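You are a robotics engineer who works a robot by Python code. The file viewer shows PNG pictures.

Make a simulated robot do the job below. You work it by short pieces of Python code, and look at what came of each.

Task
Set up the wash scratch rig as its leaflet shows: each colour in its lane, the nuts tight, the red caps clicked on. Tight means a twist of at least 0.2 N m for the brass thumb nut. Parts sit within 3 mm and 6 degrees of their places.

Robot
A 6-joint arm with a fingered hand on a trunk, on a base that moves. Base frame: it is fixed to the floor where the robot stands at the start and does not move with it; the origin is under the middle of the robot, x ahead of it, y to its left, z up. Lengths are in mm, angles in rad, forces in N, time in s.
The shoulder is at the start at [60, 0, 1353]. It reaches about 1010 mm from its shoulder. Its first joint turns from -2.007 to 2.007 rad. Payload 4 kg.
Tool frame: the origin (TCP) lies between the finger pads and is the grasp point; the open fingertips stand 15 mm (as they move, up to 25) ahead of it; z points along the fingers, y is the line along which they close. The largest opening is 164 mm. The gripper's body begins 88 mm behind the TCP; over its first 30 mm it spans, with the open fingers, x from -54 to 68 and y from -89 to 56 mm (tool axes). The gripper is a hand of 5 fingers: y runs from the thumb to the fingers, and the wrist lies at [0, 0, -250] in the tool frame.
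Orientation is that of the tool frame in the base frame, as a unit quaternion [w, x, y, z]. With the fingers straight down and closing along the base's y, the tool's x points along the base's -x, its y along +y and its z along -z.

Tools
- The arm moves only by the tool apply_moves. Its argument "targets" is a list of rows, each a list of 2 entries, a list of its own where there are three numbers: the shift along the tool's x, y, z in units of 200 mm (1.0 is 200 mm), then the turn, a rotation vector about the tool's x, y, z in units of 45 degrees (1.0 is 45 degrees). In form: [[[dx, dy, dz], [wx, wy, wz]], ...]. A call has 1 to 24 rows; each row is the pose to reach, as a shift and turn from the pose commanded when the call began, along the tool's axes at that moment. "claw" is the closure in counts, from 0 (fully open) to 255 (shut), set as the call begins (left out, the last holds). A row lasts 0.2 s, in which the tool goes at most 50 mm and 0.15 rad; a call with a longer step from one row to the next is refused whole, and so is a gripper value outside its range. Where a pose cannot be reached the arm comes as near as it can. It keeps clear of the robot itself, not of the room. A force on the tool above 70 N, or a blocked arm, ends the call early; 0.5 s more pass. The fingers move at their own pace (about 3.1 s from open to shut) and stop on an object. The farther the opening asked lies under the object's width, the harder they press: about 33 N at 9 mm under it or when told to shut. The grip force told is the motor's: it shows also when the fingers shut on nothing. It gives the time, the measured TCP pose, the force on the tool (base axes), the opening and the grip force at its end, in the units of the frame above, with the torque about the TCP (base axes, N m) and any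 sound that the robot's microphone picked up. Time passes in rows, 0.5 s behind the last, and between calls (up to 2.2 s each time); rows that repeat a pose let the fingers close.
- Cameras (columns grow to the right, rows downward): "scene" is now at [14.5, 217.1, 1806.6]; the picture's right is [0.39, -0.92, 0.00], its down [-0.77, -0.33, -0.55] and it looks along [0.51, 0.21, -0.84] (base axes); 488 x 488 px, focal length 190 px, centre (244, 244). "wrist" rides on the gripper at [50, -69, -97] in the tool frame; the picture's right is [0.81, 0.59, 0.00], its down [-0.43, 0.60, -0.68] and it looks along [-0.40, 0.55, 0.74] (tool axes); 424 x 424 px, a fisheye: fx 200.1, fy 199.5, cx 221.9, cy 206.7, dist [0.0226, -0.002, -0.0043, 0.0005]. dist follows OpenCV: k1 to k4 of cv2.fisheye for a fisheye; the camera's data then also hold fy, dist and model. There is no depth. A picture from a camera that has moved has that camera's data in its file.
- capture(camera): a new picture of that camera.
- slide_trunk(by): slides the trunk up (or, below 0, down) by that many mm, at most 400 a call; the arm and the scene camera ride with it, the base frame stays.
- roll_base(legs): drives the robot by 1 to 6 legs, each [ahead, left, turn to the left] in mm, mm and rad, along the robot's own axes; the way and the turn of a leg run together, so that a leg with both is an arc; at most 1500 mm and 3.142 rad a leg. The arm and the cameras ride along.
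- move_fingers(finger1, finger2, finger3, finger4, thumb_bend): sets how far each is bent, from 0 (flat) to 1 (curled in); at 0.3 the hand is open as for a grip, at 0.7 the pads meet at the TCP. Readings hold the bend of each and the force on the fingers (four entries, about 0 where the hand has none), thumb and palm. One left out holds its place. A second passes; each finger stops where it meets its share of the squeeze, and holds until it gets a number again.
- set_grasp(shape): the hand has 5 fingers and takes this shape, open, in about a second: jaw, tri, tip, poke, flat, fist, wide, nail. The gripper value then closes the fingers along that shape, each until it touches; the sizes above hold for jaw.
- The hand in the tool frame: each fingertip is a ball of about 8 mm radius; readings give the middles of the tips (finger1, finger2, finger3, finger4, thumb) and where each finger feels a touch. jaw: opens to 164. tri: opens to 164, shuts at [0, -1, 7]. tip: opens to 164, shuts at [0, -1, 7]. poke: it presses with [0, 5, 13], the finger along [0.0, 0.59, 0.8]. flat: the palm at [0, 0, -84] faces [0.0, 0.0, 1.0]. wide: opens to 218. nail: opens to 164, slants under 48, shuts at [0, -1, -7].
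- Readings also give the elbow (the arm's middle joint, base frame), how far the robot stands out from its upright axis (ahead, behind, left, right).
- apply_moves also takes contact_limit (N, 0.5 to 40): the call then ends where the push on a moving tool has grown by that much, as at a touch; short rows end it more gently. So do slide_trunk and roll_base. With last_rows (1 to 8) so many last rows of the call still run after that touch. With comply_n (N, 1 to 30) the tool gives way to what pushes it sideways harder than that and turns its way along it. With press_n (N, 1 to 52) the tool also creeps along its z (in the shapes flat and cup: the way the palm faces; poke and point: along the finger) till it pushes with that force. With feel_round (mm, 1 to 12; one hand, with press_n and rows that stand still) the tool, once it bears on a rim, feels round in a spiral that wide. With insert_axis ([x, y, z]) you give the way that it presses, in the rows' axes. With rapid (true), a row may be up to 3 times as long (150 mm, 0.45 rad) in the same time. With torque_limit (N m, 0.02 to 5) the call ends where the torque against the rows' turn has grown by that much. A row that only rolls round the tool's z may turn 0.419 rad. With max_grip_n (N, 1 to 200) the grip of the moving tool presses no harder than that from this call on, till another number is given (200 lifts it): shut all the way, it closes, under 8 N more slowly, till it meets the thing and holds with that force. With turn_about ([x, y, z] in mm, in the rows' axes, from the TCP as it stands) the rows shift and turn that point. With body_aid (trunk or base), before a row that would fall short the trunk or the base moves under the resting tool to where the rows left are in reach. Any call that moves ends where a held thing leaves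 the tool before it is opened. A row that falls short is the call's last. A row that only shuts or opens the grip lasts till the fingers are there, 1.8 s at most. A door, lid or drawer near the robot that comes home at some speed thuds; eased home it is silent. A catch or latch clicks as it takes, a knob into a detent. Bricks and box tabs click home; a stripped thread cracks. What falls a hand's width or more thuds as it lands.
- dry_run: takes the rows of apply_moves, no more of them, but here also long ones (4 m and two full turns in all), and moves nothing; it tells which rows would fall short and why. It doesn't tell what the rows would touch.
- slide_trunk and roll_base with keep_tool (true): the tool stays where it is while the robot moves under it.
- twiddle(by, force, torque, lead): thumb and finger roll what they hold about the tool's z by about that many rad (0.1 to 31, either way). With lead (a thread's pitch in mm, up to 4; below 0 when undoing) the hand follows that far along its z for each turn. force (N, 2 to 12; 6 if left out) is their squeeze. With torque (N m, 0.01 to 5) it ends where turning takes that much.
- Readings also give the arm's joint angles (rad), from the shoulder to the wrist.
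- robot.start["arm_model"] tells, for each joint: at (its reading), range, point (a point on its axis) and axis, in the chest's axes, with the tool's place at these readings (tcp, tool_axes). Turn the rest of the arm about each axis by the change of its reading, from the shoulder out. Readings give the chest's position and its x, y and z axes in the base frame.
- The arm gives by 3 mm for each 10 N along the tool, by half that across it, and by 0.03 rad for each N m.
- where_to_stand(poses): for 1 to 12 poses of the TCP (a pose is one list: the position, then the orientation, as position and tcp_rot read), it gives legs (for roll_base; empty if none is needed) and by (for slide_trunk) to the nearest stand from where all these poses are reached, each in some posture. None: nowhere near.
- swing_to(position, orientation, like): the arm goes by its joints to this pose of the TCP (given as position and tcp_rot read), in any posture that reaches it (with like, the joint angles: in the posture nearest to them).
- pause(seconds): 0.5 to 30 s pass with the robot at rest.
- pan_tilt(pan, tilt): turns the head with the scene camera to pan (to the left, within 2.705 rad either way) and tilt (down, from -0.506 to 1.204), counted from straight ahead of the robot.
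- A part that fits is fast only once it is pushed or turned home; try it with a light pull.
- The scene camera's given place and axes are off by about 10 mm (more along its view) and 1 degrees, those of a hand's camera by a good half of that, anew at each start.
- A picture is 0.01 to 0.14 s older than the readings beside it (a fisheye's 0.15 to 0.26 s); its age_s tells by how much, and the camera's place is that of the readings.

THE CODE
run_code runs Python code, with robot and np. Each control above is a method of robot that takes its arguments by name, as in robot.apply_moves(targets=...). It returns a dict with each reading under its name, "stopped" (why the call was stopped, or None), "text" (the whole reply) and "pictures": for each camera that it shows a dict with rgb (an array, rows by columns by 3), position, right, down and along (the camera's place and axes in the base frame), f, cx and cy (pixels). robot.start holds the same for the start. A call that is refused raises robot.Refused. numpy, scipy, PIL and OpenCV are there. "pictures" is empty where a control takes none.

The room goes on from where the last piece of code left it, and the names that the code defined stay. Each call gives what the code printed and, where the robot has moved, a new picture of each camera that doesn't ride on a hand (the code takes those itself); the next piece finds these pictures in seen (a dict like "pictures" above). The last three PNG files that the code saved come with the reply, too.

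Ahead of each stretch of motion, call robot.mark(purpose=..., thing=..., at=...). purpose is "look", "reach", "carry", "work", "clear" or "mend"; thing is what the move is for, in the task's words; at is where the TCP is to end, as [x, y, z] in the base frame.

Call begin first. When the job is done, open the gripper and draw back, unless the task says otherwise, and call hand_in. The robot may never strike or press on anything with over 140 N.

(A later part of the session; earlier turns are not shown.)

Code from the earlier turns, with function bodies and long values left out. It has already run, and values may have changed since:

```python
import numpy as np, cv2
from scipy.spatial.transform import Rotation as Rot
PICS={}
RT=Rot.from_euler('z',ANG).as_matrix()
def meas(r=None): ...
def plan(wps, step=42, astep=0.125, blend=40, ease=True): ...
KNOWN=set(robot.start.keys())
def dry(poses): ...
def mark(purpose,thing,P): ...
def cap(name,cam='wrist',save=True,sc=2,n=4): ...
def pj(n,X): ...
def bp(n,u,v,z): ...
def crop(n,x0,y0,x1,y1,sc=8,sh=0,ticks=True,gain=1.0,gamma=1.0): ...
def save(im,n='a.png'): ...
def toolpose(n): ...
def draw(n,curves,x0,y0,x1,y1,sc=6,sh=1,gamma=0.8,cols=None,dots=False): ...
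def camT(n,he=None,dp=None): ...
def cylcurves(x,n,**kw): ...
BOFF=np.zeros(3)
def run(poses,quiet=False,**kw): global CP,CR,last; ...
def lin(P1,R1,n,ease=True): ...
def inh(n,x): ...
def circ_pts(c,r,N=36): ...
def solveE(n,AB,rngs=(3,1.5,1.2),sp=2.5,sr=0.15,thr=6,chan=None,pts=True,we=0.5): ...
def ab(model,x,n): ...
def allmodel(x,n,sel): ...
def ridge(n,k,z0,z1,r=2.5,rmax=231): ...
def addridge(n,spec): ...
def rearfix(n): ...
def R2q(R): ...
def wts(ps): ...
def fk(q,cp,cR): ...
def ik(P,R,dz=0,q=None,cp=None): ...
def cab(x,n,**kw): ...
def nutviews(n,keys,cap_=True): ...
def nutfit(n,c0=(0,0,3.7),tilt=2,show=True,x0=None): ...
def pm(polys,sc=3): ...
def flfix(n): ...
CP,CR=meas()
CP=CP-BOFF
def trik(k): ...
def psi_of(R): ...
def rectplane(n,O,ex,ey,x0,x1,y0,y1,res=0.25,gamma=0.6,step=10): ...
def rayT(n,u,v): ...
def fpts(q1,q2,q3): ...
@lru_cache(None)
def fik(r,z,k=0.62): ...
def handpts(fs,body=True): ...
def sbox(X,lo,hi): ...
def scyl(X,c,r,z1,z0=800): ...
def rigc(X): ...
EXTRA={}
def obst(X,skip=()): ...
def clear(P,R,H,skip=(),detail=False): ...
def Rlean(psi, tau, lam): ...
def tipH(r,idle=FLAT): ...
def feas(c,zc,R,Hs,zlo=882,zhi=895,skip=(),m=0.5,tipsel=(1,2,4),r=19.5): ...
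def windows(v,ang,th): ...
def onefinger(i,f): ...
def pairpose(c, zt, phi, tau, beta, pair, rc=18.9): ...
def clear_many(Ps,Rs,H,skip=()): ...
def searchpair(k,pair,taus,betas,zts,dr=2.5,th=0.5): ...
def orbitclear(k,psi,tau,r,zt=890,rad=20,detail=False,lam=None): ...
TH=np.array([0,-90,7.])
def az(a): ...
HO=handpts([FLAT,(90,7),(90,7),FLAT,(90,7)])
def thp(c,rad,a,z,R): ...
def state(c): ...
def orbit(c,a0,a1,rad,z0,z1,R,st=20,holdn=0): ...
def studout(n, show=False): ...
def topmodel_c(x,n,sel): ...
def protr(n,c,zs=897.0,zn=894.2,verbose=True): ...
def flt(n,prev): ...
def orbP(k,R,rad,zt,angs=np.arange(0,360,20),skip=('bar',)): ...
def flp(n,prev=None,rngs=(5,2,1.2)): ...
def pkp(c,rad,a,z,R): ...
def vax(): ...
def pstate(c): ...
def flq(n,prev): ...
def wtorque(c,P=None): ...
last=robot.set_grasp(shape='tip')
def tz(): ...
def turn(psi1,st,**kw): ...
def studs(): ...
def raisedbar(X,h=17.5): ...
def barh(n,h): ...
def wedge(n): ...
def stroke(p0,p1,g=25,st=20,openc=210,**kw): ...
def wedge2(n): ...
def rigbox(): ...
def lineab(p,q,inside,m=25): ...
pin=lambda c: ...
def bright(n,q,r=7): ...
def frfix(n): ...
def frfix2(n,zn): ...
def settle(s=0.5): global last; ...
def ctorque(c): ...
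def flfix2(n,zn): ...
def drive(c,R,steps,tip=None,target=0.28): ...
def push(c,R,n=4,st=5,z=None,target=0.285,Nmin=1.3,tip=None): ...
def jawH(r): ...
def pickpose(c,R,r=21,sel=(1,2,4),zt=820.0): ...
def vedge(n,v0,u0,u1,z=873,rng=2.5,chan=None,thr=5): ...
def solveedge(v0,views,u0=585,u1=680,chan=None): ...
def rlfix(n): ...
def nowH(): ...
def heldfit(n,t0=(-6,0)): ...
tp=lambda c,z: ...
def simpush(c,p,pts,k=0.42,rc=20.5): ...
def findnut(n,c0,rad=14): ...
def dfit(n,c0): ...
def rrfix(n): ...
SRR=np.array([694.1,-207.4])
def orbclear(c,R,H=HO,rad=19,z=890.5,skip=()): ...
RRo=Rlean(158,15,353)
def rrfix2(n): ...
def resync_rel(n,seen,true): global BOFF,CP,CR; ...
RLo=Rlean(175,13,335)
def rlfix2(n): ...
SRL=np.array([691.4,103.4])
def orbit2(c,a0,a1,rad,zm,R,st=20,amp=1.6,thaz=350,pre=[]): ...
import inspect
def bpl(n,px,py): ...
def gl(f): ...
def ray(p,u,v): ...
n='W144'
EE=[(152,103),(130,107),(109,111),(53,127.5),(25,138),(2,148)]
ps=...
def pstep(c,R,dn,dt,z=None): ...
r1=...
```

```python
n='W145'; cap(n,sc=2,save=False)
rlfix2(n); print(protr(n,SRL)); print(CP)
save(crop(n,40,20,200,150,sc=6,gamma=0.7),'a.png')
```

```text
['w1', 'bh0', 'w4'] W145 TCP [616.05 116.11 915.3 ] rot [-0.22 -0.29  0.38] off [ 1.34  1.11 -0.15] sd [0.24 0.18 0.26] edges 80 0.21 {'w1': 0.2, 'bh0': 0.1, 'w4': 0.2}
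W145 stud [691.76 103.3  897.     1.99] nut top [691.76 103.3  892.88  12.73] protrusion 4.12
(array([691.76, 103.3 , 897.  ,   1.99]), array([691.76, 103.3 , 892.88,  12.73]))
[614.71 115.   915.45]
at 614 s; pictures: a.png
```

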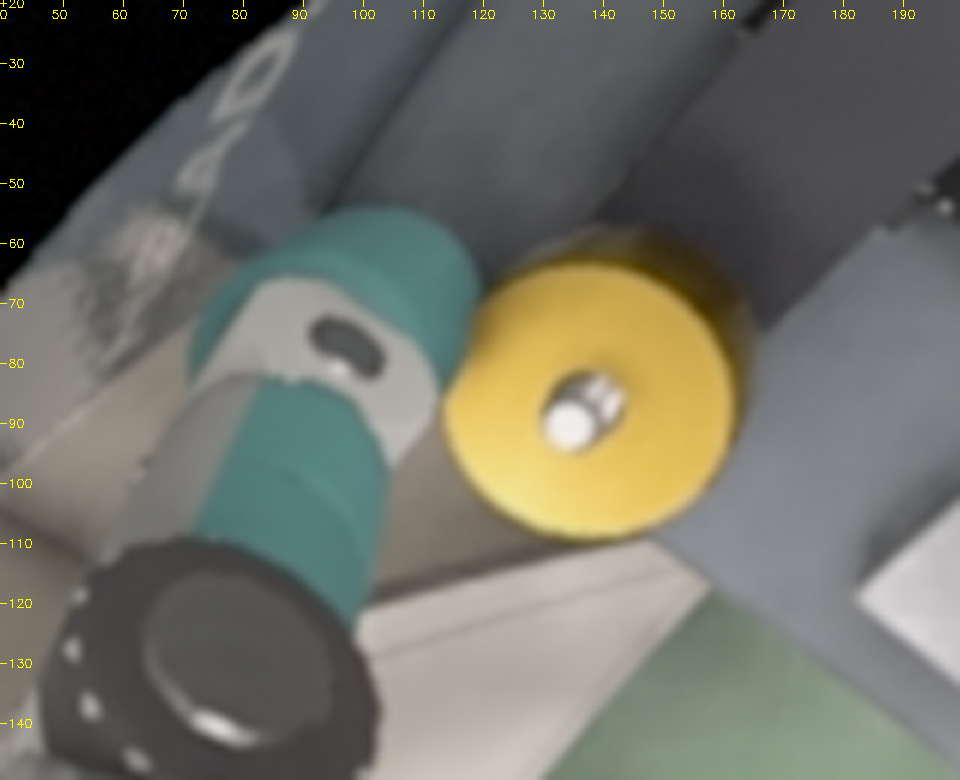

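```python
ps=[thp(SRL,16,28,890.3,RLo),thp(SRL,20.5,36,890.3,RLo),thp(SRL,21,54,890.3,RLo),thp(SRL,21,72,890.2,RLo),thp(SRL,20.5,88,890,RLo),thp(SRL,16,88,889.7,RLo),thp(SRL,11,84,889.4,RLo),thp(SRL,7.5,74,889.3,RLo)]
run(ps,quiet=True); state(SRL); ctorque(SRL)
```

```text
tip r 18.9 az 98.4 z 890.0 defl [-0.4  3.2  0.5] N 14.5 T 1.1 Fz 1.4 torque 0.014 touch [None, None, None, None, [5.2, -88.0, 4.2]]
  t 616.2 contact r 12.8 az 96 z 892.5 N 14.5 T 1.8 Fz 1.4 contact-based 0.023 wrist-based 0.026 others []
at 616 s; pictures: scene
```

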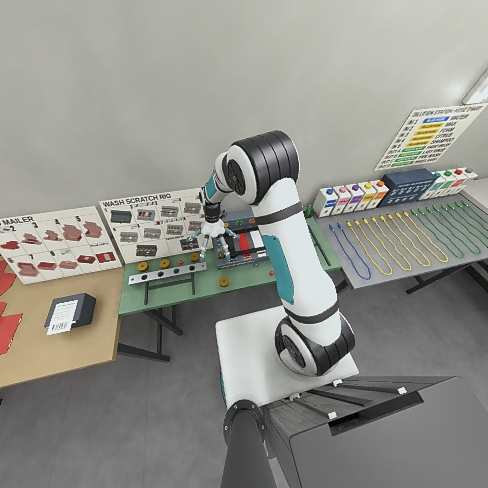

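```python
for i in range(2):
    r1=pstep(SRL,RLo,3.5,4.0)
    if r1[0]<10: break
```

```text
step 3.5 4.0 None None
  tip r 18.6 az 90.3 z 888.9 defl [-0.3  4.8  1.1] N 20.3 T 8.1 Fz 2.3 torque 0.103 touch [None, None, None, None, [4.8, -89.0, 2.4]]
  t 617.1 contact r 13.7 az 70 z 893.3 N 16.4 T 14.5 Fz 2.3 contact-based 0.185 wrist-based 0.219 others []
step 3.5 4.0 None None
  tip r 18.5 az 3.5 z 891.5 defl [ 0.3 -6.7 -2.8] N 4.2 T 0.7 Fz -0.1 torque 0.008 touch [None, None, None, None, [0.2, -90.3, 2.7]]
  t 618.1 contact r 12.6 az 7 z 894.3 N 4.2 T 0.4 Fz -0.1 contact-based 0.005 wrist-based -0.053 others []
at 618 s; pictures: scene
```

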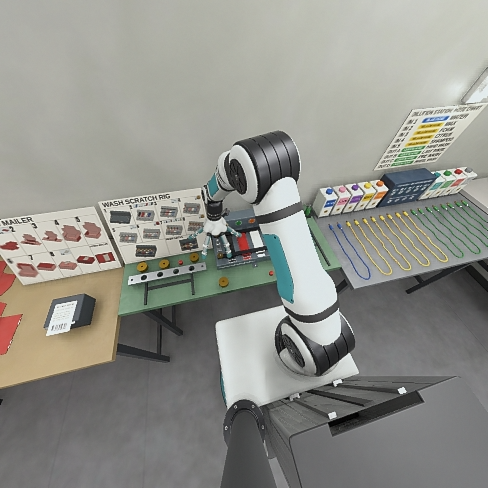

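```python
ps=[thp(SRL,16,5,890.3,RLo),thp(SRL,20.5,16,890.3,RLo),thp(SRL,21,36,890.3,RLo),thp(SRL,21,55,890.3,RLo),thp(SRL,21,73,890.2,RLo),thp(SRL,20.5,90,890,RLo),thp(SRL,16,90,889.7,RLo),thp(SRL,10,84,889.4,RLo),thp(SRL,5.5,60,889.3,RLo)]
run(ps,quiet=True); state(SRL); ctorque(SRL)
def fdir():
    F=RT.T@np.array(last.get('mean force',last['ft_force'])); return np.hypot(F[0],F[1]),np.degrees(np.arctan2(F[1],F[0]))
def dstep(c,R,dist,a,z=None):
    P=CP+np.r_[dist*az(a)[:2],0]
    run(lin(P,R,2,ease=False),quiet=True)
    print('step',dist,a,last['stopped'],last.get('sound'),'F %.1f dir %.0f'%fdir()); N_,T_=state(c); q=ctorque(c); return N_,T_,q
print(fdir())
```

```text
tip r 18.4 az 95.6 z 889.9 defl [-0.2  2.4  0. ] N 20.7 T 0.6 Fz -0.6 torque 0.008 touch [None, None, None, None, [5.2, -88.3, 2.5]]
  t 620.4 contact r 12.5 az 92 z 893.6 N 20.6 T 1.9 Fz -0.6 contact-based 0.024 wrist-based 0.010 others []
(np.float64(20.663494380186524), np.float64(97.27037978286415))
at 620 s; pictures: scene
```

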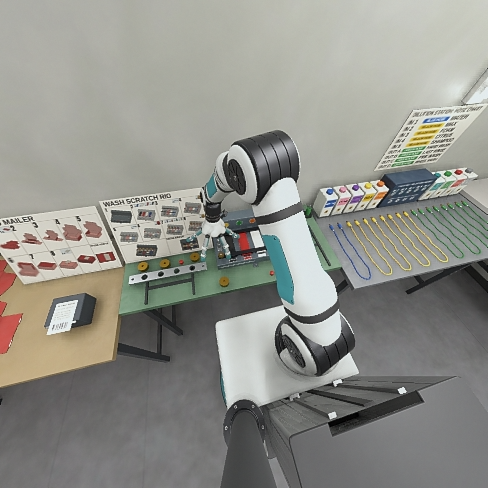

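```python
r1=dstep(SRL,RLo,6,308)
```

```text
step 6 308 None None F 30.1 dir 103
  tip r 17.7 az 93.1 z 889.8 defl [-0.1  2.4  1.9] N 29.6 T 5.2 Fz 1.5 torque 0.067 touch [None, None, None, None, [4.6, -88.4, 4.3]]
  t 621.3 contact r 12.5 az 87 z 893.7 N 28.9 T 8.4 Fz 1.5 contact-based 0.107 wrist-based 0.045 others []
at 621 s; pictures: scene
```

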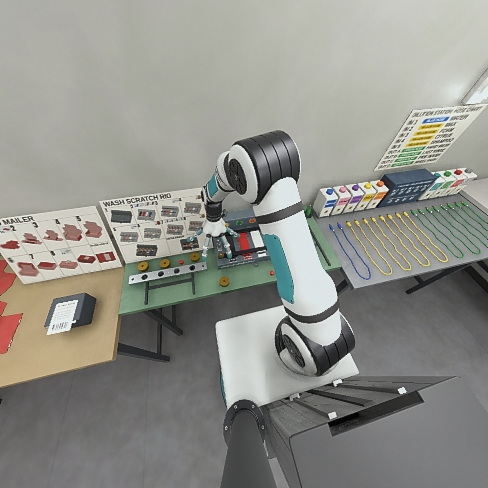

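```python
r1=dstep(SRL,RLo,5,335)
```

```text
step 5 335 None None F 34.6 dir 115
  tip r 18.0 az 92.3 z 891.4 defl [-0.4  5.6  0.3] N 32.0 T 13.1 Fz 3.0 torque 0.167 touch [None, None, None, None, [4.9, -86.5, 3.9]]
  t 622.2 contact r 12.6 az 81 z 893.8 N 28.8 T 19.2 Fz 3.0 contact-based 0.243 wrist-based 0.194 others []
at 622 s; pictures: scene
```

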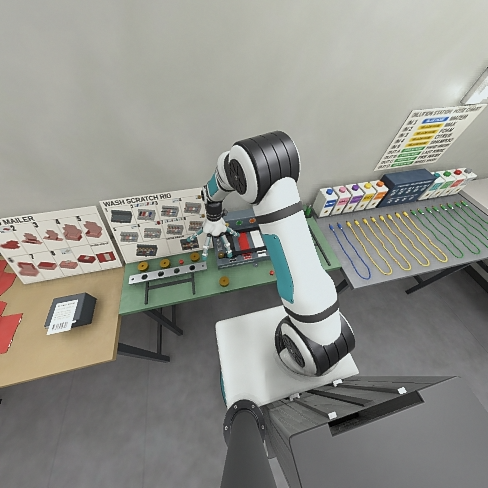

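```python
P=CP+np.r_[4.5*az(300)[:2],-0.8]
run(lin(P,RLo,2,ease=False)+[(P,RLo)],quiet=True)
print(last['stopped'],last.get('sound'),'F %.1f dir %.0f'%fdir()); state(SRL); ctorque(SRL)
```

```text
None None F 3.1 dir -16
  tip r 18.5 az -18.1 z 890.4 defl [-0.5 -2.9 -2.4] N 3.1 T 0.1 Fz -1.2 torque 0.002 touch [None, None, None, None, [-1.9, -87.1, 4.7]]
  t 623.8 contact r 12.6 az -18 z 891.6 N 3.1 T 0.1 Fz -1.2 contact-based 0.002 wrist-based 0.009 others []
at 624 s; pictures: scene
```

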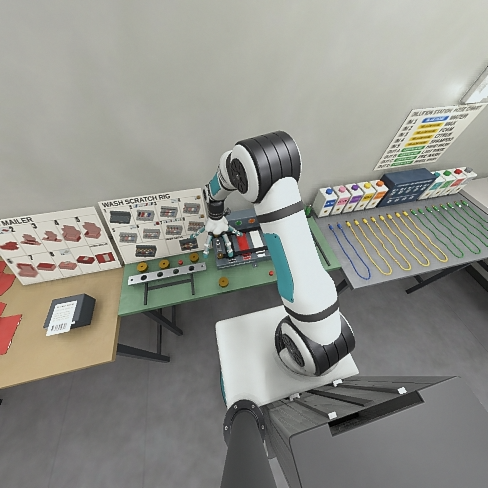

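```python
print(EXTRA.keys() if isinstance(EXTRA,dict) else EXTRA)
Hn=HO
wps=[thp(SRL,22,345,892,RLo),thp(SRL,20,340,925,RLo),thp(SRR,24,75,925,RRo),thp(SRR,26,55,903,RRo)]
ps=plan(wps,blend=15)
for P_,R_ in ps: print(P_,clear(P_,R_,HO,skip=('nutRL',)))
print(dry(ps[:24]))
```

```text
dict_keys(['nutFL', 'c1', 'w4', 'w1', 'bridge', 'rack', 'tab', 'nutFR', 'plg', 'nutRL', 'rack2', 'nutRR'])
[625.51 103.67 926.07] 9.552632034764823
[623.85  91.72 950.71] 11.698993442770464
[623.48  53.5  951.51] 13.073105976537923
[623.13  15.27 952.02] 14.59970872985196
[622.78 -22.97 952.54] 16.28752521211228
[622.43 -61.2  953.05] 18.118594690576295
[622.08 -99.44 953.57] 20.1262334194832
[ 621.74 -137.68  954.05] 22.292577246815462
[ 626.8  -152.21  941.12] 13.292702951255759
[ 630.3  -152.97  932.26] 7.758953888719027
every row is in reach
fingertips at the last pose, as now bent (base frame): [[675.0, 86.0, 941.0], [557.0, 128.0, 947.0], [540.0, 232.0, 940.0], [640.0, 308.0, 926.0], [708.0, 203.0, 905.0]]
None
at 624 s; pictures: scene
```

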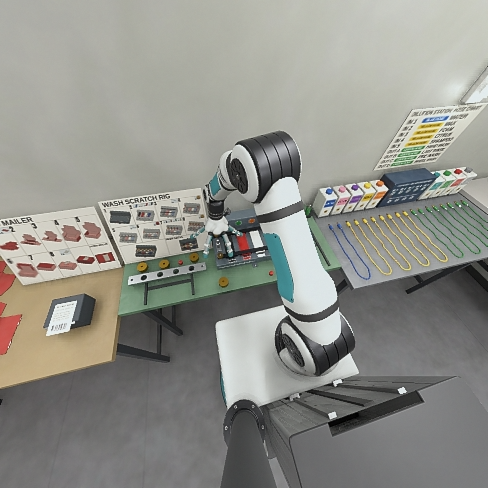

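```python
mark('reach','brass thumb nut (rear right)',wps[-1][0])
run(ps); settle()
n='W146'; cap(n,sc=2)
rrfix2(n); r_=protr(n,SRR)
```

```text
t 626.2  pos [ 630.29 -152.56  932.9 ] err [-0.02  0.4   0.64] rerr [ 0.   -0.2   0.02] F [-0.14 -0.04  0.4 ] Tq [-0.02  0.   -0.01] w 162.9 gf 0.1
['lab1', 'lab3', 'c1'] W146 TCP [ 631.44 -153.73  935.91] rot [-0.23 -0.63  0.07] off [ 1.14 -0.76  3.65] sd [0.24 0.11 0.35] edges 214 0.15 {'lab1': 0.0, 'lab3': 0.8, 'c1': 0.6}
W146 stud [ 695.08 -207.87  897.      2.44] nut top [ 695.1  -207.86  898.32   12.41] protrusion -1.32
at 627 s; pictures: scene, W146.png
```

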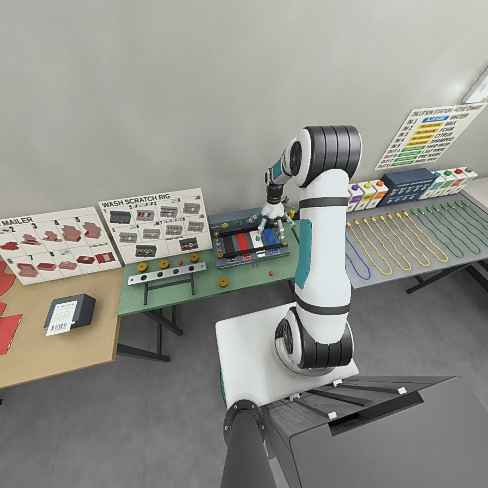

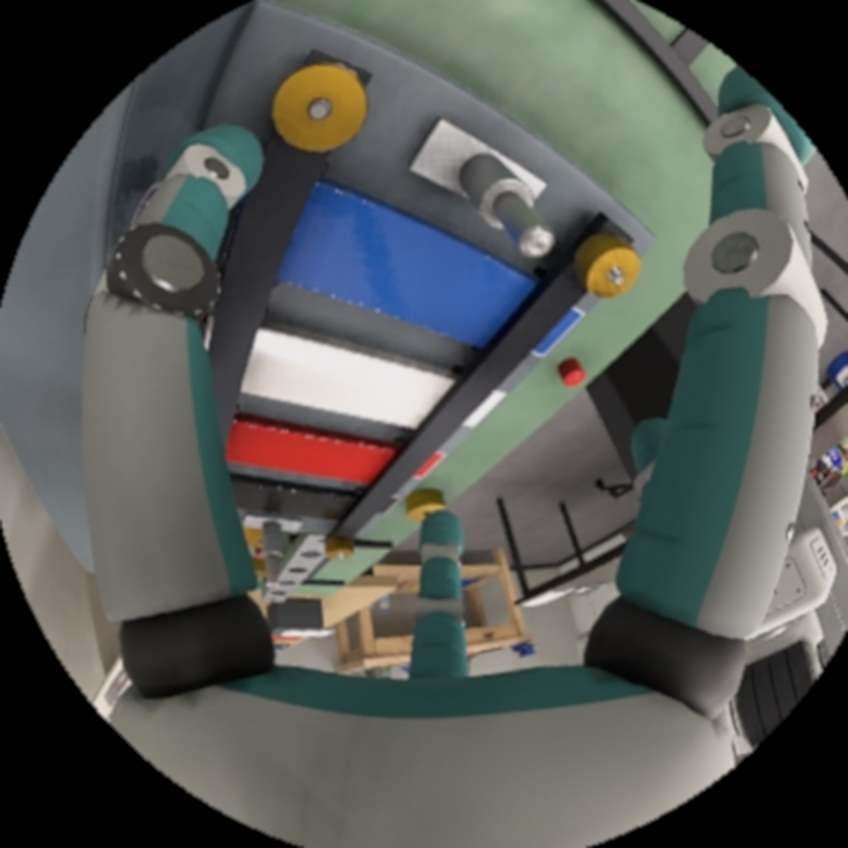

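```python
mark('work','brass thumb nut (rear right)',thp(SRR,15,85,890.2,RRo)[0])
pre=[thp(SRR,25.5,54,896,RRo),thp(SRR,24,52,891,RRo),thp(SRR,19,48,890,RRo)]
print([round(clear(P_,R_,HO,skip=('nutRR',)),1) for P_,R_ in pre])
orbit2(SRR,55,85-360,15,890.2,RRo,thaz=338,pre=pre)
print(last['stopped'],last.get('sound'),last.get('joint_angles',last.get('joints')))
state(SRR); ctorque(SRR); print(fdir())
```

```text
[np.float64(7.7), np.float64(3.1), np.float64(1.3)]
None None None
  tip r 21.1 az -141.4 z 891.6 defl [0.9 3.1 0.9] N 41.6 T 21.0 Fz 3.9 torque 0.267 touch [None, None, None, None, [-3.3, -94.0, 6.1]]
  t 631.2 contact r 15.3 az -122 z 891.1 N 46.2 T 5.7 Fz 3.9 contact-based 0.072 wrist-based 0.101 others []
(np.float64(46.558565269990865), np.float64(-114.61202935155008))
at 631 s; pictures: scene
```

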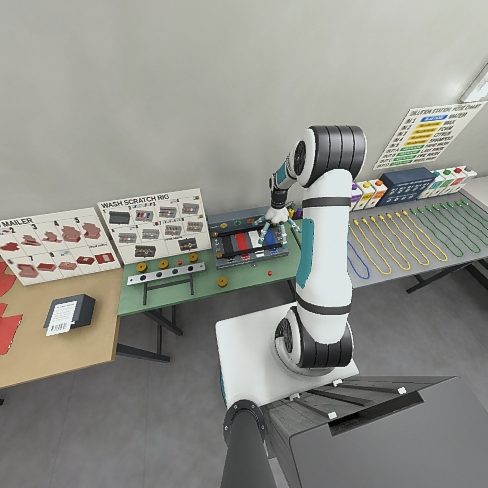

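```python
n='W147'; cap(n,sc=2)
rrfix2(n); r_=protr(n,SRR)
print(CP,meas()[0]-BOFF, np.degrees(Rot.from_matrix(meas()[1]@CR.T).as_rotvec()))
print(last['text'])
```

```text
['lab1', 'lab3', 'c1'] W147 TCP [ 608.74 -176.73  923.09] rot [-2.58  0.32 -7.38] off [ -7.96 -17.41   3.16] sd [0.15 0.15 0.27] edges 212 0.17 {'lab1': 0.7, 'lab3': 0.4, 'c1': 0.5}
W147 stud [ 694.1 -207.4  897.     2.1] nut top [ 694.1  -207.4   895.88   13.  ] protrusion 1.12
[ 616.7  -159.32  919.93] [ 607.73 -176.69  919.97] [-2.71  0.71 -7.63]
time: 631.2
position: [613.0, 158.8, 919.5]
tcp_rot: [0.127, 0.705, -0.697, -0.044]
ft_force: [4.9, -46.3, 3.9]
wrist_torque: [-1.28, -0.54, -4.15]
gripper_width: 163.2
finger_force: 0.0
shape: tip
bend: [0.0, 0.3, 0.3, 0.0, 0.3]
finger forces: [0.1, 0.0, 0.0, 0.0, 46.4, 0.1]
fingertips: [[112.6, -36.2, -10.4], [52.1, 73.2, 6.6], [-52.9, 73.1, 6.9], [-113.6, -37.1, -11.4], [0.9, -86.9, 7.9]]
touch: [-, -, -, -, [-3.3, -94.0, 6.1]]
joint angles: [0.218, 0.67, 0.0, 1.749, -0.044, 0.988, -2.786]
elbow: [388.7, 95.6, 1439.2]
joints allow a turn about the tool's z of: [5.934, 0.0]
trunk travel left (down, up): [-716.0, 274.0]
robot x, y, heading: [105.8, -23.6, 0.556]
stands out: [647.0, 334.0, 315.0, 309.0]
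chest position: [105.0, -24.0, 1187.1]
chest axes: [[0.8492, 0.528, 0.0007], [-0.528, 0.8492, 0.0041], [0.0016, -0.0038, 1.0]]
head pan, tilt: [-0.25, 0.949]
at 631 s; pictures: W147.png
```

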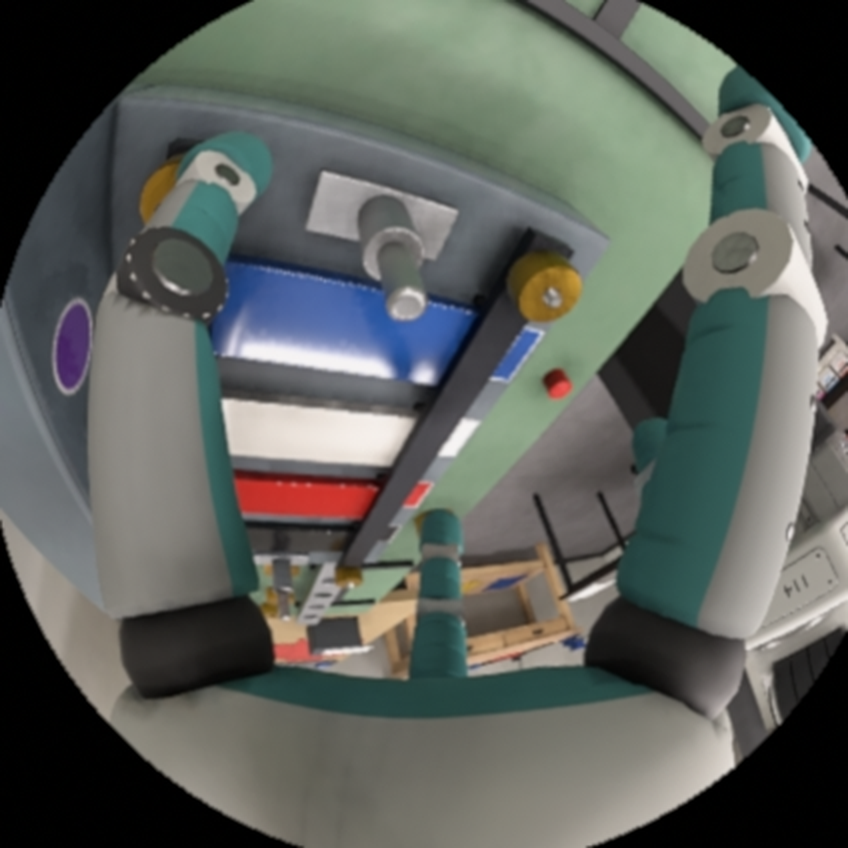

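```python
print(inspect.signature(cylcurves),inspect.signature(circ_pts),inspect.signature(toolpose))
n='W147'
Ps,Rs=toolpose(n)[:2]
tipc=Ps+Rs@np.array(last['fingertips'][4]); tc=Ps+Rs@np.array(last['touch'][4]); print(tipc,tc)
def circ3(c,r,N=60): 
    a=np.linspace(0,2*np.pi,N); return np.c_[c[0]+r*np.cos(a),c[1]+r*np.sin(a),np.full(N,c[2])]
nc=np.array([695.3,-207.7])
cur=[circ3(np.r_[nc,894.5],12.65),circ3(np.r_[nc,882.3],12.65),circ3(np.r_[nc,898.6],2),circ3(tipc,8.3),circ3(tc,0.7)]
im=draw(n,cur,50,50,160,140,sc=8,gamma=0.6); save(im,'a.png')
save(crop(n,50,50,160,140,sc=8,gamma=0.55),'b.png')
```

```text
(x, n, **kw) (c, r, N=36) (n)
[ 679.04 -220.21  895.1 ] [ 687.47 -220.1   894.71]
at 631 s; pictures: a.png, b.png
```

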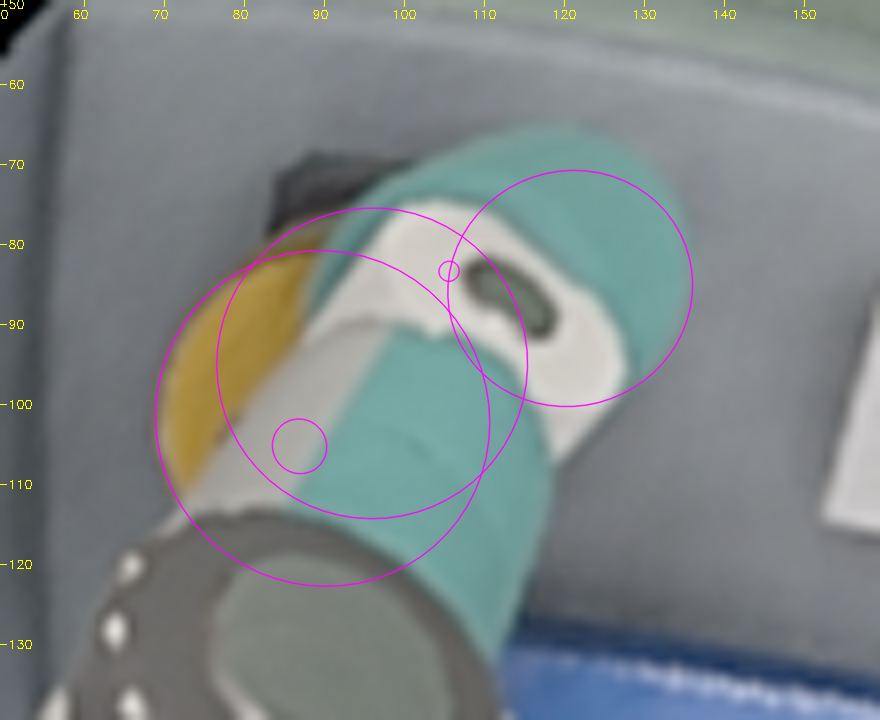

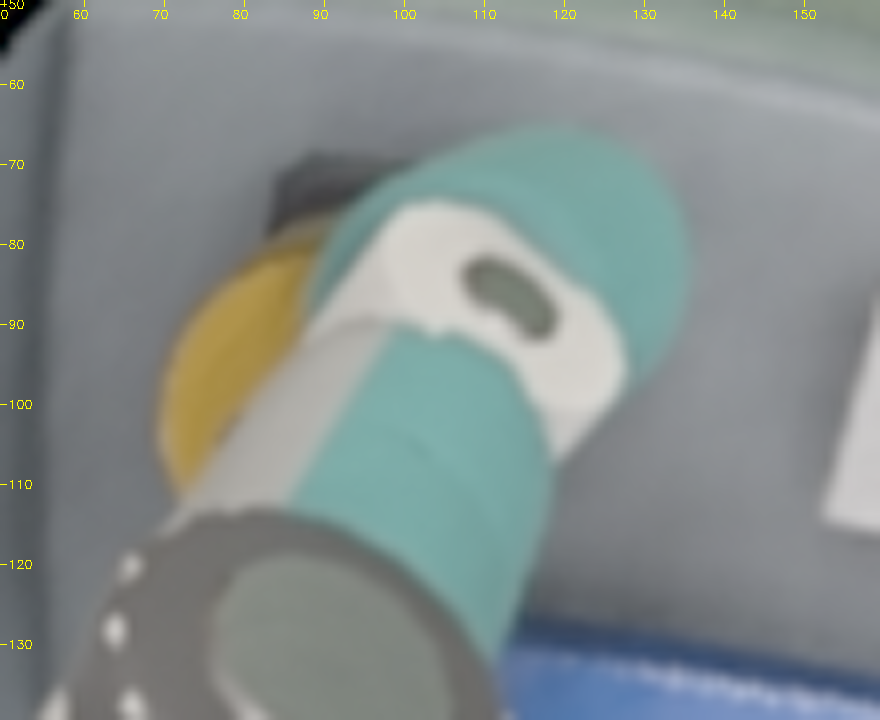

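```python
def thxy(c,xy,z,R): return (np.r_[c+np.array(xy,float),z]-R@TH,R)
ps=[thxy(SRR,(-3,6.5),890.2,RRo),thxy(SRR,(-9,-3.5),890.2,RRo),thxy(SRR,(-14.5,-11),890.3,RRo),thp(SRR,23.5,208,890.6,RRo)]
ps+=[thp(SRR,rr,a,zz,RRo) for rr,a,zz in [(25,186,891),(25,162,891),(24.5,138,891),(23,114,890.5),(22,92,890.2),(20.5,74,889.8),(16,73,889.5),(10,67,889.2),(5.5,43,889.0)]]
print([round(float(clear(P_,R_,HO,skip=('nutRR',))),1) for P_,R_ in ps])
print(clear(*ps[-1],HO,skip=('nutRR',),detail=True))
```

```text
[0.9, 0.9, 1.9, 5.8, 9.3, 8.3, 4.3, 1.2, 0.9, 0.5, 0.2, -0.1, -0.3]
{'bar': (-0.3, 'thD')}
at 631 s; pictures: none, as the robot has not moved
```

```python
mark('work','brass thumb nut (rear right)',thp(SRR,10,320,889.5,RRo)[0])
ps=ps[:-3]+[thp(SRR,16,73,889.6,RRo),thp(SRR,10,67,889.5,RRo),thp(SRR,5.5,43,889.4,RRo)]
run(ps,quiet=True); print(last['stopped'],last.get('sound')); state(SRR); ctorque(SRR); print(fdir())
```

```text
None None
  tip r 17.1 az 70.9 z 892.0 defl [0.9 3.1 0.9] N 18.5 T 4.3 Fz 2.8 torque 0.054 touch [None, None, None, None, [4.8, -87.2, 6.8]]
  t 634.3 contact r 13.3 az 68 z 893.2 N 18.3 T 5.1 Fz 2.8 contact-based 0.064 wrist-based 0.077 others []
(np.float64(19.01841213140571), np.float64(83.89044419722293))
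at 634 s; pictures: scene
```

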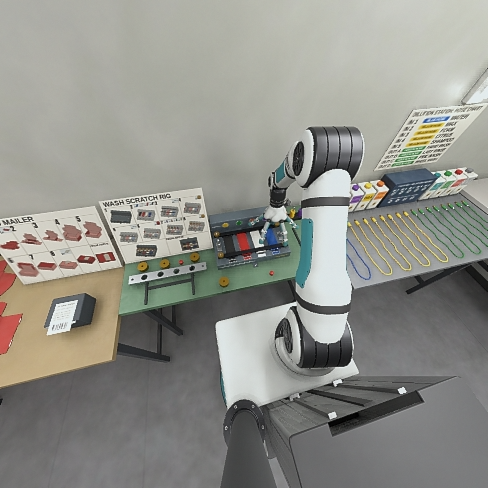

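```python
P=CP+np.r_[7*az(284)[:2],-1.5]
run(lin(P,RRo,2,ease=False),quiet=True)
print(last['stopped'],last.get('sound'),'F %.1f dir %.0f'%fdir()); state(SRR); ctorque(SRR)
```

```text
None None F 2.8 dir -10
  tip r 18.8 az -20.2 z 892.0 defl [ 0.4 -8.9 -5. ] N 2.7 T 0.5 Fz 0.0 torque 0.007 touch [None, None, None, None, [-0.3, -91.9, 1.3]]
  t 635.2 contact r 12.2 az -17 z 894.3 N 2.8 T 0.3 Fz 0.0 contact-based 0.004 wrist-based -0.032 others []
at 635 s; pictures: scene
```

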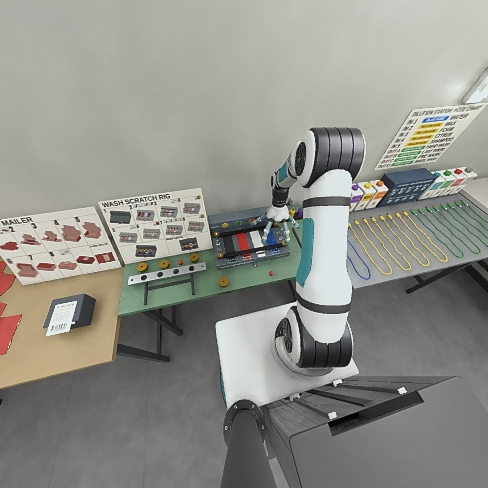

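```python
ps=[thp(SRR,rr,a,zz,RRo) for rr,a,zz in [(14,-18,889.5),(21,-5,889.5),(22,18,889.3),(22,40,889),(22,62,888.9),(22,84,888.8),(16,84,888.6),(10,80,888.5),(5.5,58,888.4)]]
print([round(float(clear(P_,R_,HO,skip=('nutRR','bar'))),1) for P_,R_ in ps])
run(ps,quiet=True); print(last['stopped'],last.get('sound')); state(SRR); ctorque(SRR); print(fdir())
```

```text
[14.9, 7.3, 7.2, 11.2, 9.8, 8.6, 11.4, 15.2, 15.1]
None None
  tip r 19.0 az 88.1 z 890.7 defl [0.  4.8 0.9] N 21.3 T 0.0 Fz 2.5 torque 0.001 touch [None, None, None, None, [5.3, -87.0, 5.6]]
  t 637.5 contact r 13.3 az 85 z 892.7 N 21.3 T 1.2 Fz 2.5 contact-based 0.015 wrist-based -0.059 others []
(np.float64(21.349004660639334), np.float64(88.19282511140007))
at 637 s; pictures: scene
```

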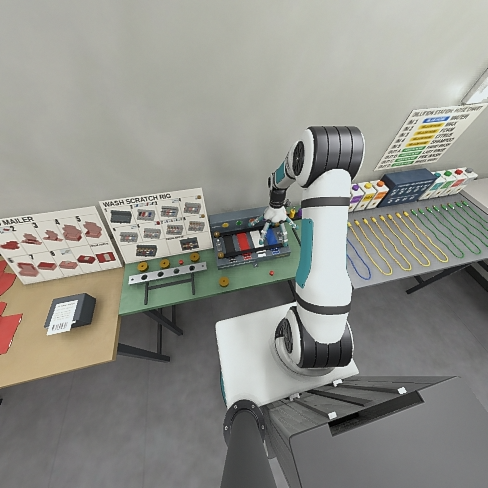

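```python
r1=dstep(SRR,RRo,5.5,315)
```

```text
step 5.5 315 None None F 30.2 dir 95
  tip r 18.6 az 87.4 z 892.0 defl [-0.2  6.2  1.8] N 30.0 T 4.0 Fz 5.6 torque 0.050 touch [None, None, None, None, [4.7, -85.4, 7.2]]
  t 638.4 contact r 13.5 az 85 z 893.4 N 29.8 T 5.3 Fz 5.6 contact-based 0.068 wrist-based 0.108 others []
at 638 s; pictures: scene
```

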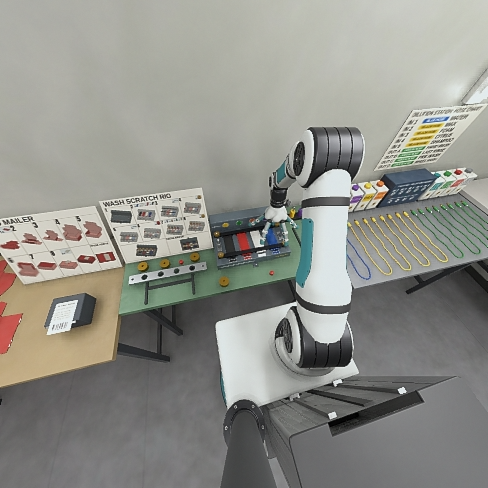

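```python
r1=dstep(SRR,RRo,4.5,345)
```

```text
step 4.5 345 None None F 2.0 dir -25
  tip r 19.3 az -5.6 z 891.0 defl [-0.6 -7.  -2.8] N 1.9 T -0.7 Fz -0.4 torque -0.008 touch [None, None, None, None, [2.2, -89.4, 3.7]]
  t 639.4 contact r 11.6 az -8 z 893.5 N 1.9 T -0.6 Fz -0.4 contact-based -0.007 wrist-based -0.074 others []
at 639 s; pictures: scene
```

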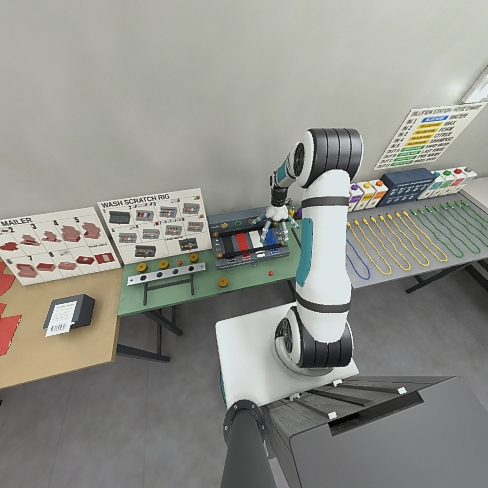

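```python
settle()
n='W148'; cap(n,sc=2,save=False)
rrfix2(n); r_=protr(n,SRR); print(camT(n)[0])
state(SRR)
save(crop(n,90,30,210,130,sc=8,gamma=0.7),'a.png')
print([k for k in PICS if k>='W125' and len(k)==4])
```

```text
['lab1', 'lab3', 'c1'] W148 TCP [ 630.37 -175.84  920.09] rot [-0.29 -0.76 -0.13] off [ 3.83 -1.19  2.43] sd [0.25 0.16 0.3 ] edges 215 0.15 {'lab1': 0.4, 'lab3': 0.7, 'c1': 0.7}
W148 stud [ 694.99 -207.86  897.      2.33] nut top [ 695.   -207.86  894.59   12.62] protrusion 2.41
[ 693.04 -249.    999.34]
  tip r 17.8 az -5.4 z 890.9 defl [-0.6 -4.4 -2.4] N 4.5 T -1.3 Fz -0.7 torque -0.016 touch [None, None, None, None, [1.9, -87.9, 4.7]]
['W125', 'W126', 'W127', 'W128', 'W129', 'W130', 'W131', 'W132', 'W133', 'W134', 'W135', 'W136', 'W137', 'W138', 'W139', 'W140', 'W141', 'W142', 'W143', 'W144', 'W145', 'W146', 'W147', 'W148']
at 640 s; pictures: scene, a.png
```

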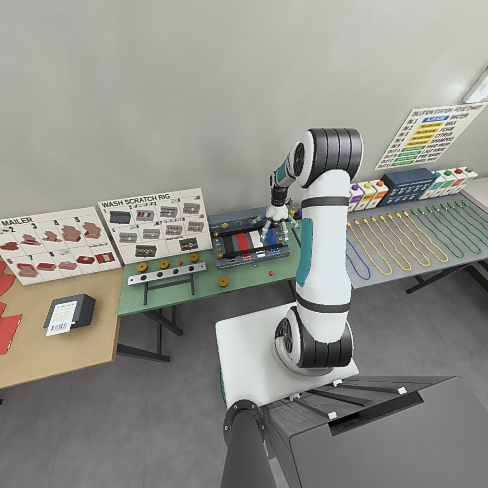

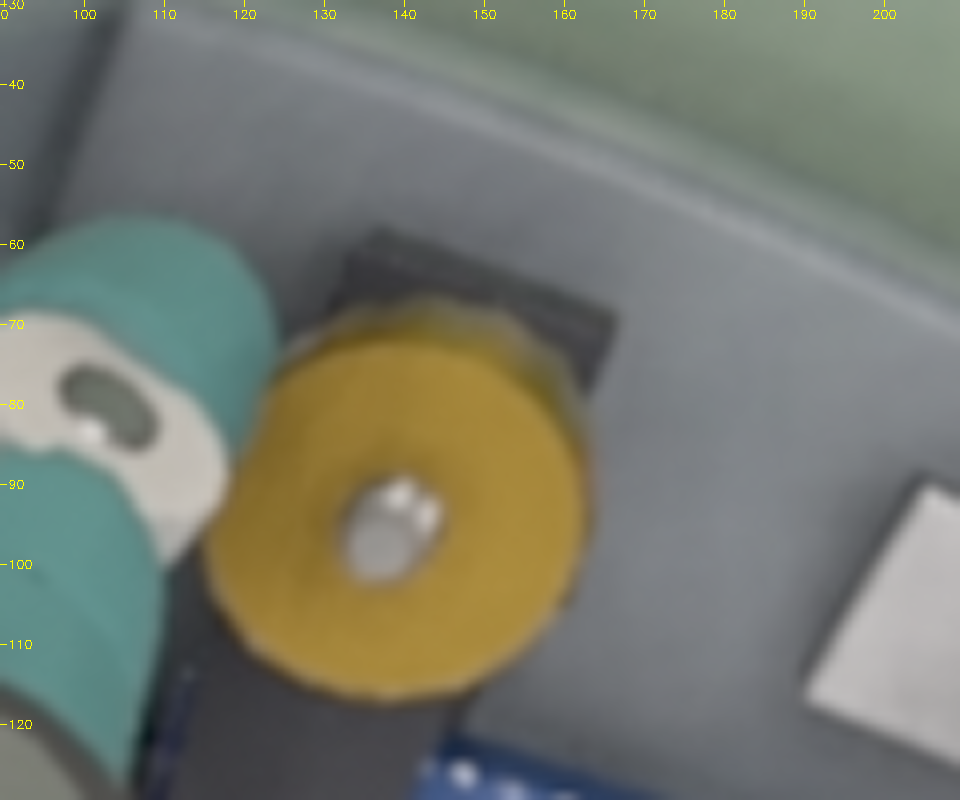

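```python
n='W148'
ims=[]
for n,c,zn,box in [('W148',np.array([695.0,-207.86]),894.59,(126,84,152,110)),('W145',np.array([691.76,103.3]),892.88,(122,76,148,102))]:
    cur=[circ3(np.r_[c,zn+h],2.0) for h in (0,4.1)]
    im=draw(n,cur,*box,sc=20,gamma=0.9); ims.append(np.array(im))
from PIL import Image
save(Image.fromarray(np.concatenate(ims,1)),'a.png')
```

```text
Traceback (most recent call last):
  File "code334", line 7, in <module>
    save(Image.fromarray(np.concatenate(ims,1)),'a.png')
    ~~~~^^^^^^^^^^^^^^^^^^^^^^^^^^^^^^^^^^^^^^^^^^^^^^^^
  File "code16", line 13, in save
    def save(im,n='a.png'): Image.fromarray(im).save(n)
                            ~~~~~~~~~~~~~~~^^^^
TypeError: a bytes-like object is required, not 'Image'
at 640 s; pictures: none, as the robot has not moved
```

```python
save(np.concatenate(ims,1),'a.png')
```

```text
at 640 s; pictures: a.png
```

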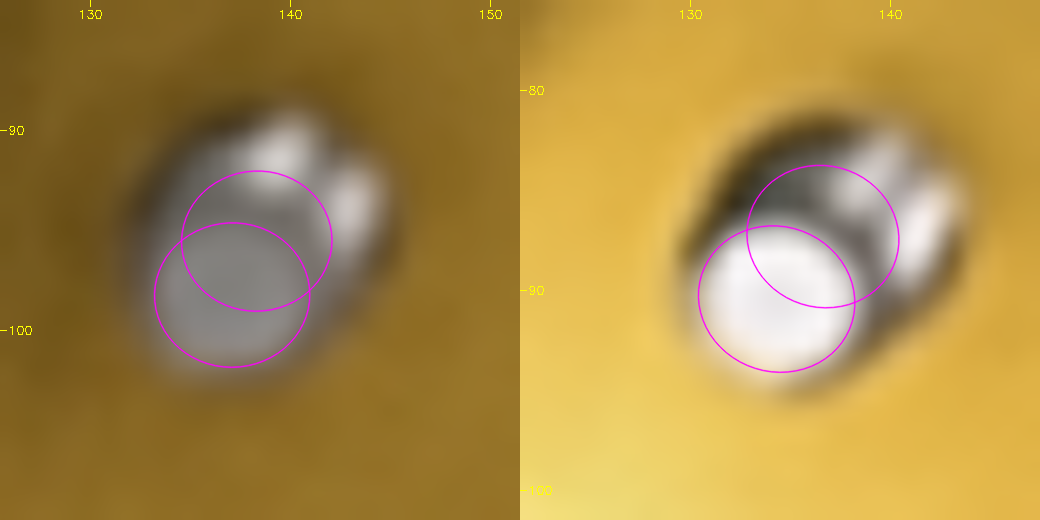

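```python
print([k for k in last.keys()])
ps=[thp(SRR,rr,a,zz,RRo) for rr,a,zz in [(16,0,889),(21.5,12,889),(22,34,888.8),(22,55,888.5),(22,76,888.3),(21,92,888.2),(15,88,888),(10,70,887.8)]]
run(ps,quiet=True); print(last['stopped']); state(SRR); ctorque(SRR); print(fdir())
def extra(): 
    e=[l for l in last['text'].split('\n') if l.split(':')[0] not in KNOWN]
    if e: print(e)
extra()
```

```text
['stopped', 'text', 'time', 'position', 'tcp_rot', 'ft_force', 'mean force', 'wrist_torque', 'gripper_width', 'finger_force', 'shape', 'bend', 'finger forces', 'fingertips', 'touch', 'joint angles', 'elbow', 'trunk travel left (down, up)', 'robot x, y, heading', 'stands out', 'chest position', 'chest axes', 'head pan, tilt', 'pictures']
None
  tip r 20.7 az 101.8 z 888.7 defl [0.3 6.6 1.6] N 14.0 T -0.3 Fz 4.5 torque -0.004 touch [None, None, None, None, [3.5, -89.0, 7.0]]
  t 642.0 contact r 15.3 az 89 z 889.0 N 13.7 T 2.7 Fz 4.5 contact-based 0.034 wrist-based 0.021 others []
(np.float64(13.960300856356929), np.float64(100.57129213621114))
['touch: [-, -, -, -, [3.5, -89.0, 7.0]]']
at 642 s; pictures: scene
```

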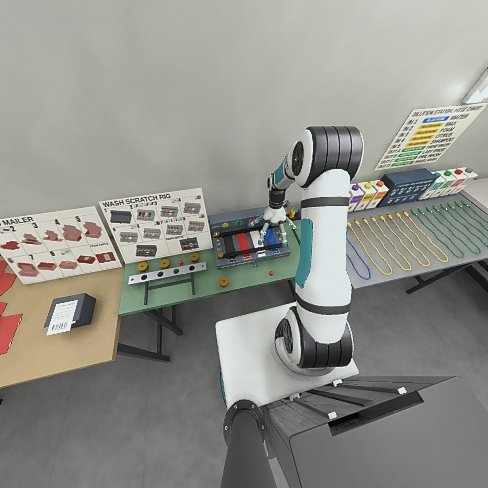

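```python
def fstep(c,R,du,dv,dz=0):
    P=CP+np.array([du,dv,dz]); run([(P,R),(P,R)],quiet=True)
    print('step',du,dv,dz,last['stopped'],'F %.1f dir %.0f'%fdir()); N_,T_=state(c); q=ctorque(c); return N_,T_,q
r1=fstep(SRR,RRo,3.5,-1.5,1.2)
if r1[0]>8: r1=fstep(SRR,RRo,2.2,-2.2,0)
```

```text
step 3.5 -1.5 1.2 None F 18.9 dir 115
  tip r 20.4 az 93.9 z 889.7 defl [0.  5.6 0.8] N 17.7 T 6.8 Fz 3.6 torque 0.086 touch [None, None, None, None, [3.0, -89.7, 8.9]]
  t 642.9 contact r 16.0 az 82 z 887.4 N 15.9 T 10.2 Fz 3.6 contact-based 0.129 wrist-based 0.116 others []
step 2.2 -2.2 0 None F 4.1 dir -31
  tip r 17.8 az 5.1 z 890.6 defl [ 0.  -8.8 -3.7] N 3.3 T -2.4 Fz 0.1 torque -0.030 touch [None, None, None, None, [1.3, -93.2, 2.6]]
  t 644.0 contact r 12.6 az 11 z 892.7 N 3.1 T -2.7 Fz 0.1 contact-based -0.035 wrist-based 0.002 others []
at 644 s; pictures: scene
```

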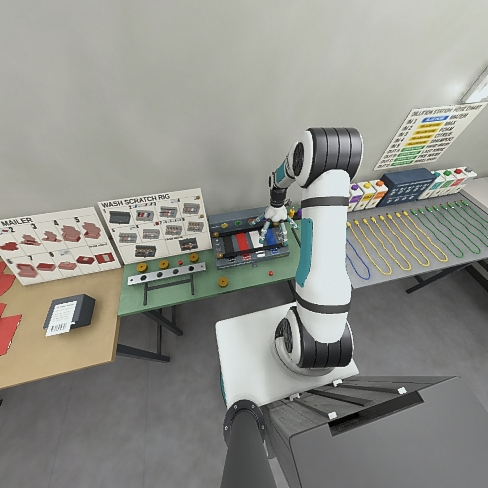

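```python
settle()
n='W149'; cap(n,sc=2,save=False)
rrfix2(n); r_=protr(n,SRR); print(camT(n)[0]); state(SRR)
ims=[]
for n in ['W148','W149']:
    r_=protr(n,SRR); c=r_[1][:2]; zn=r_[1][2]
    p0=pj(n,r_[1][:3]); box=(int(p0[0])-13,int(p0[1])-12,int(p0[0])+13,int(p0[1])+14)
    cur=[circ3(np.r_[c,zn+h],2.0) for h in (0,4.1)]
    ims.append(np.array(draw(n,cur,*box,sc=20,gamma=0.9)))
save(np.concatenate(ims,1),'a.png')
```

```text
['lab1', 'lab3', 'c1'] W149 TCP [ 628.01 -170.22  920.7 ] rot [-0.32 -0.91  0.04] off [ 3.5  -1.65  2.44] sd [0.24 0.14 0.3 ] edges 217 0.15 {'lab1': 0.3, 'lab3': 0.9, 'c1': 0.3}
W149 stud [ 695.03 -207.45  897.      2.35] nut top [ 695.04 -207.45  894.41   12.61] protrusion 2.59
[ 690.68 -243.16 1000.14]
  tip r 18.1 az 5.9 z 893.3 defl [ 0.4 -5.7 -2.9] N 5.3 T -2.9 Fz -1.4 torque -0.037 touch [None, None, None, None, [1.5, -91.0, 4.2]]
W148 stud [ 694.99 -207.86  897.      2.33] nut top [ 695.   -207.86  894.59   12.62] protrusion 2.41
W149 stud [ 695.03 -207.45  897.      2.35] nut top [ 695.04 -207.45  894.41   12.61] protrusion 2.59
at 644 s; pictures: scene, a.png
```

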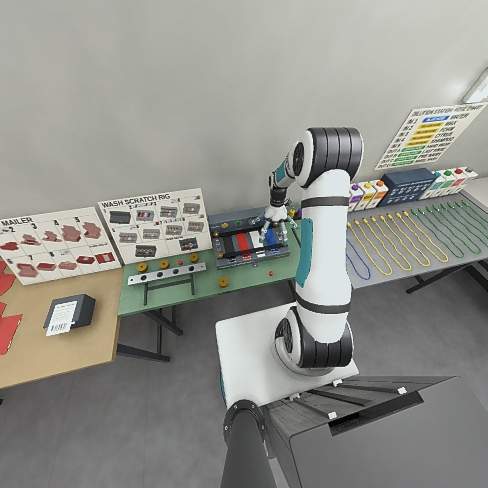

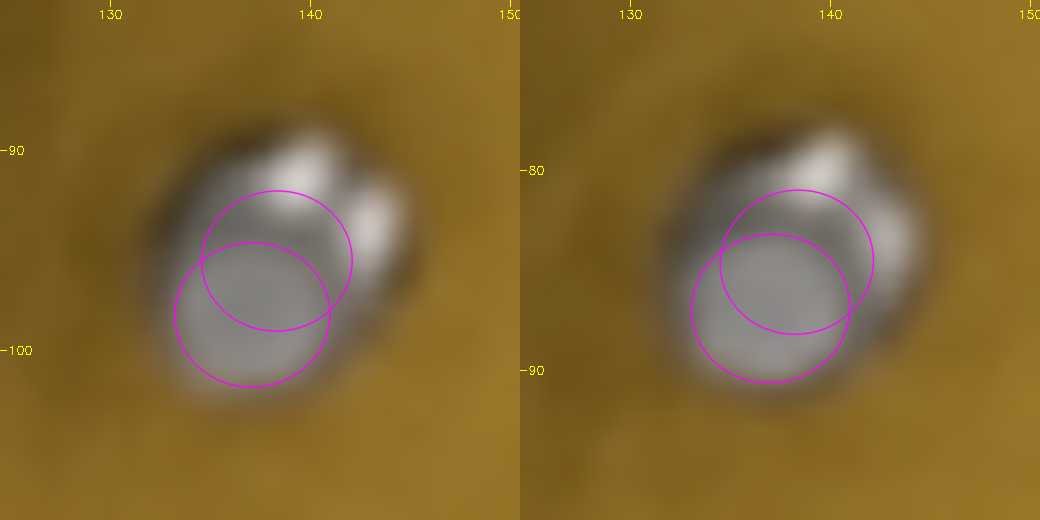

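```python
import cv2
from scipy import ndimage as ndi
def nuttop(n,c3,S=14,res=0.125):
    g=np.arange(-S,S,res); U,Vv=np.meshgrid(g,g)
    X=np.stack([c3[0]-Vv,c3[1]-U,np.full_like(U,c3[2])],-1)
    p=pj(n,X.reshape(-1,3)).reshape(U.shape+(2,))
    im=np.asarray(PICS[n]['rgb'],float)
    o=np.stack([ndi.map_coordinates(im[...,k],[p[...,1],p[...,0]],order=3) for k in range(3)],-1)
    return o,np.hypot(U,Vv),U,Vv
row_=[]
for n,c in [('W146',SRR),('W148',SRR),('W149',SRR),('W143',SRL),('W144',SRL),('W145',SRL)]:
    r_=protr(n,c,verbose=False)
    o,rr,U,Vv=nuttop(n,r_[1][:3]); L=o[...,0]+o[...,1]
    m=(rr<11.5)&(rr>4.8)
    A_=np.stack([U**i*Vv**j for i in range(5) for j in range(5-i)],-1)
    co=np.linalg.lstsq(A_[m],L[m],rcond=None)[0]; d_=(L-A_@co)*m
    row_.append(np.clip(128+d_*14,0,255).astype(np.uint8))
im=np.concatenate([np.concatenate(row_[:3],1),np.concatenate(row_[3:],1)],0)
save(cv2.resize(np.stack([im]*3,-1),None,fx=1.5,fy=1.5),'a.png')
```

```text
at 644 s; pictures: a.png
```

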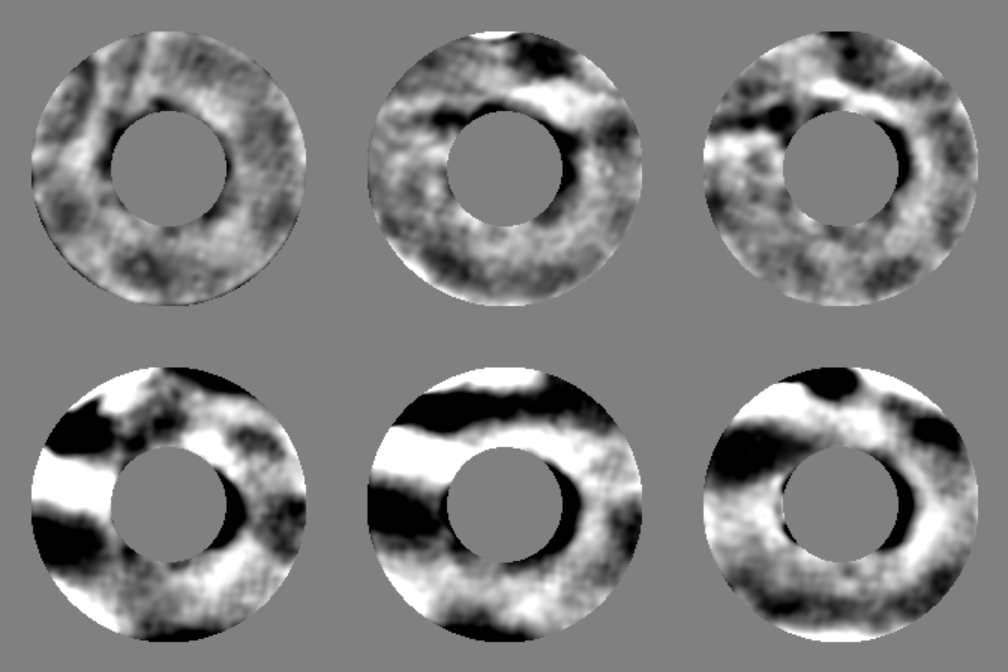

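```python
n='W150'; cap(n,sc=2,save=False,n=48); rrfix2(n); print(last['time'])
def hp_top(n,c,s1=3,s2=12):
    r_=protr(n,c,verbose=False)
    o,rr,U,Vv=nuttop(n,r_[1][:3]); L=np.log(o[...,0]+o[...,1]+1)
    m=((rr<11.6)&(rr>4.6)).astype(float)
    g=lambda s:ndi.gaussian_filter(L*m,s)/np.maximum(ndi.gaussian_filter(m,s),1e-3)
    return (g(s1)-g(s2))*m
row_=[np.clip(128+hp_top(n_,c)*9000,0,255).astype(np.uint8) for n_,c in [('W146',SRR),('W148',SRR),('W149',SRR),('W150',SRR)]]
save(cv2.resize(np.stack([np.concatenate(row_,1)]*3,-1),None,fx=1.3,fy=1.3),'a.png')
save(crop(n,100,45,180,120,sc=11,gamma=1.0,gain=1.3),'b.png')
```

```text
['lab1', 'lab3', 'c1'] W150 TCP [ 627.98 -170.21  920.68] rot [-0.31 -0.91  0.04] off [ 3.47 -1.64  2.41] sd [0.24 0.14 0.31] edges 217 0.16 {'lab1': 0.3, 'lab3': 0.9, 'c1': 0.3}
644.5
at 644 s; pictures: a.png, b.png
```

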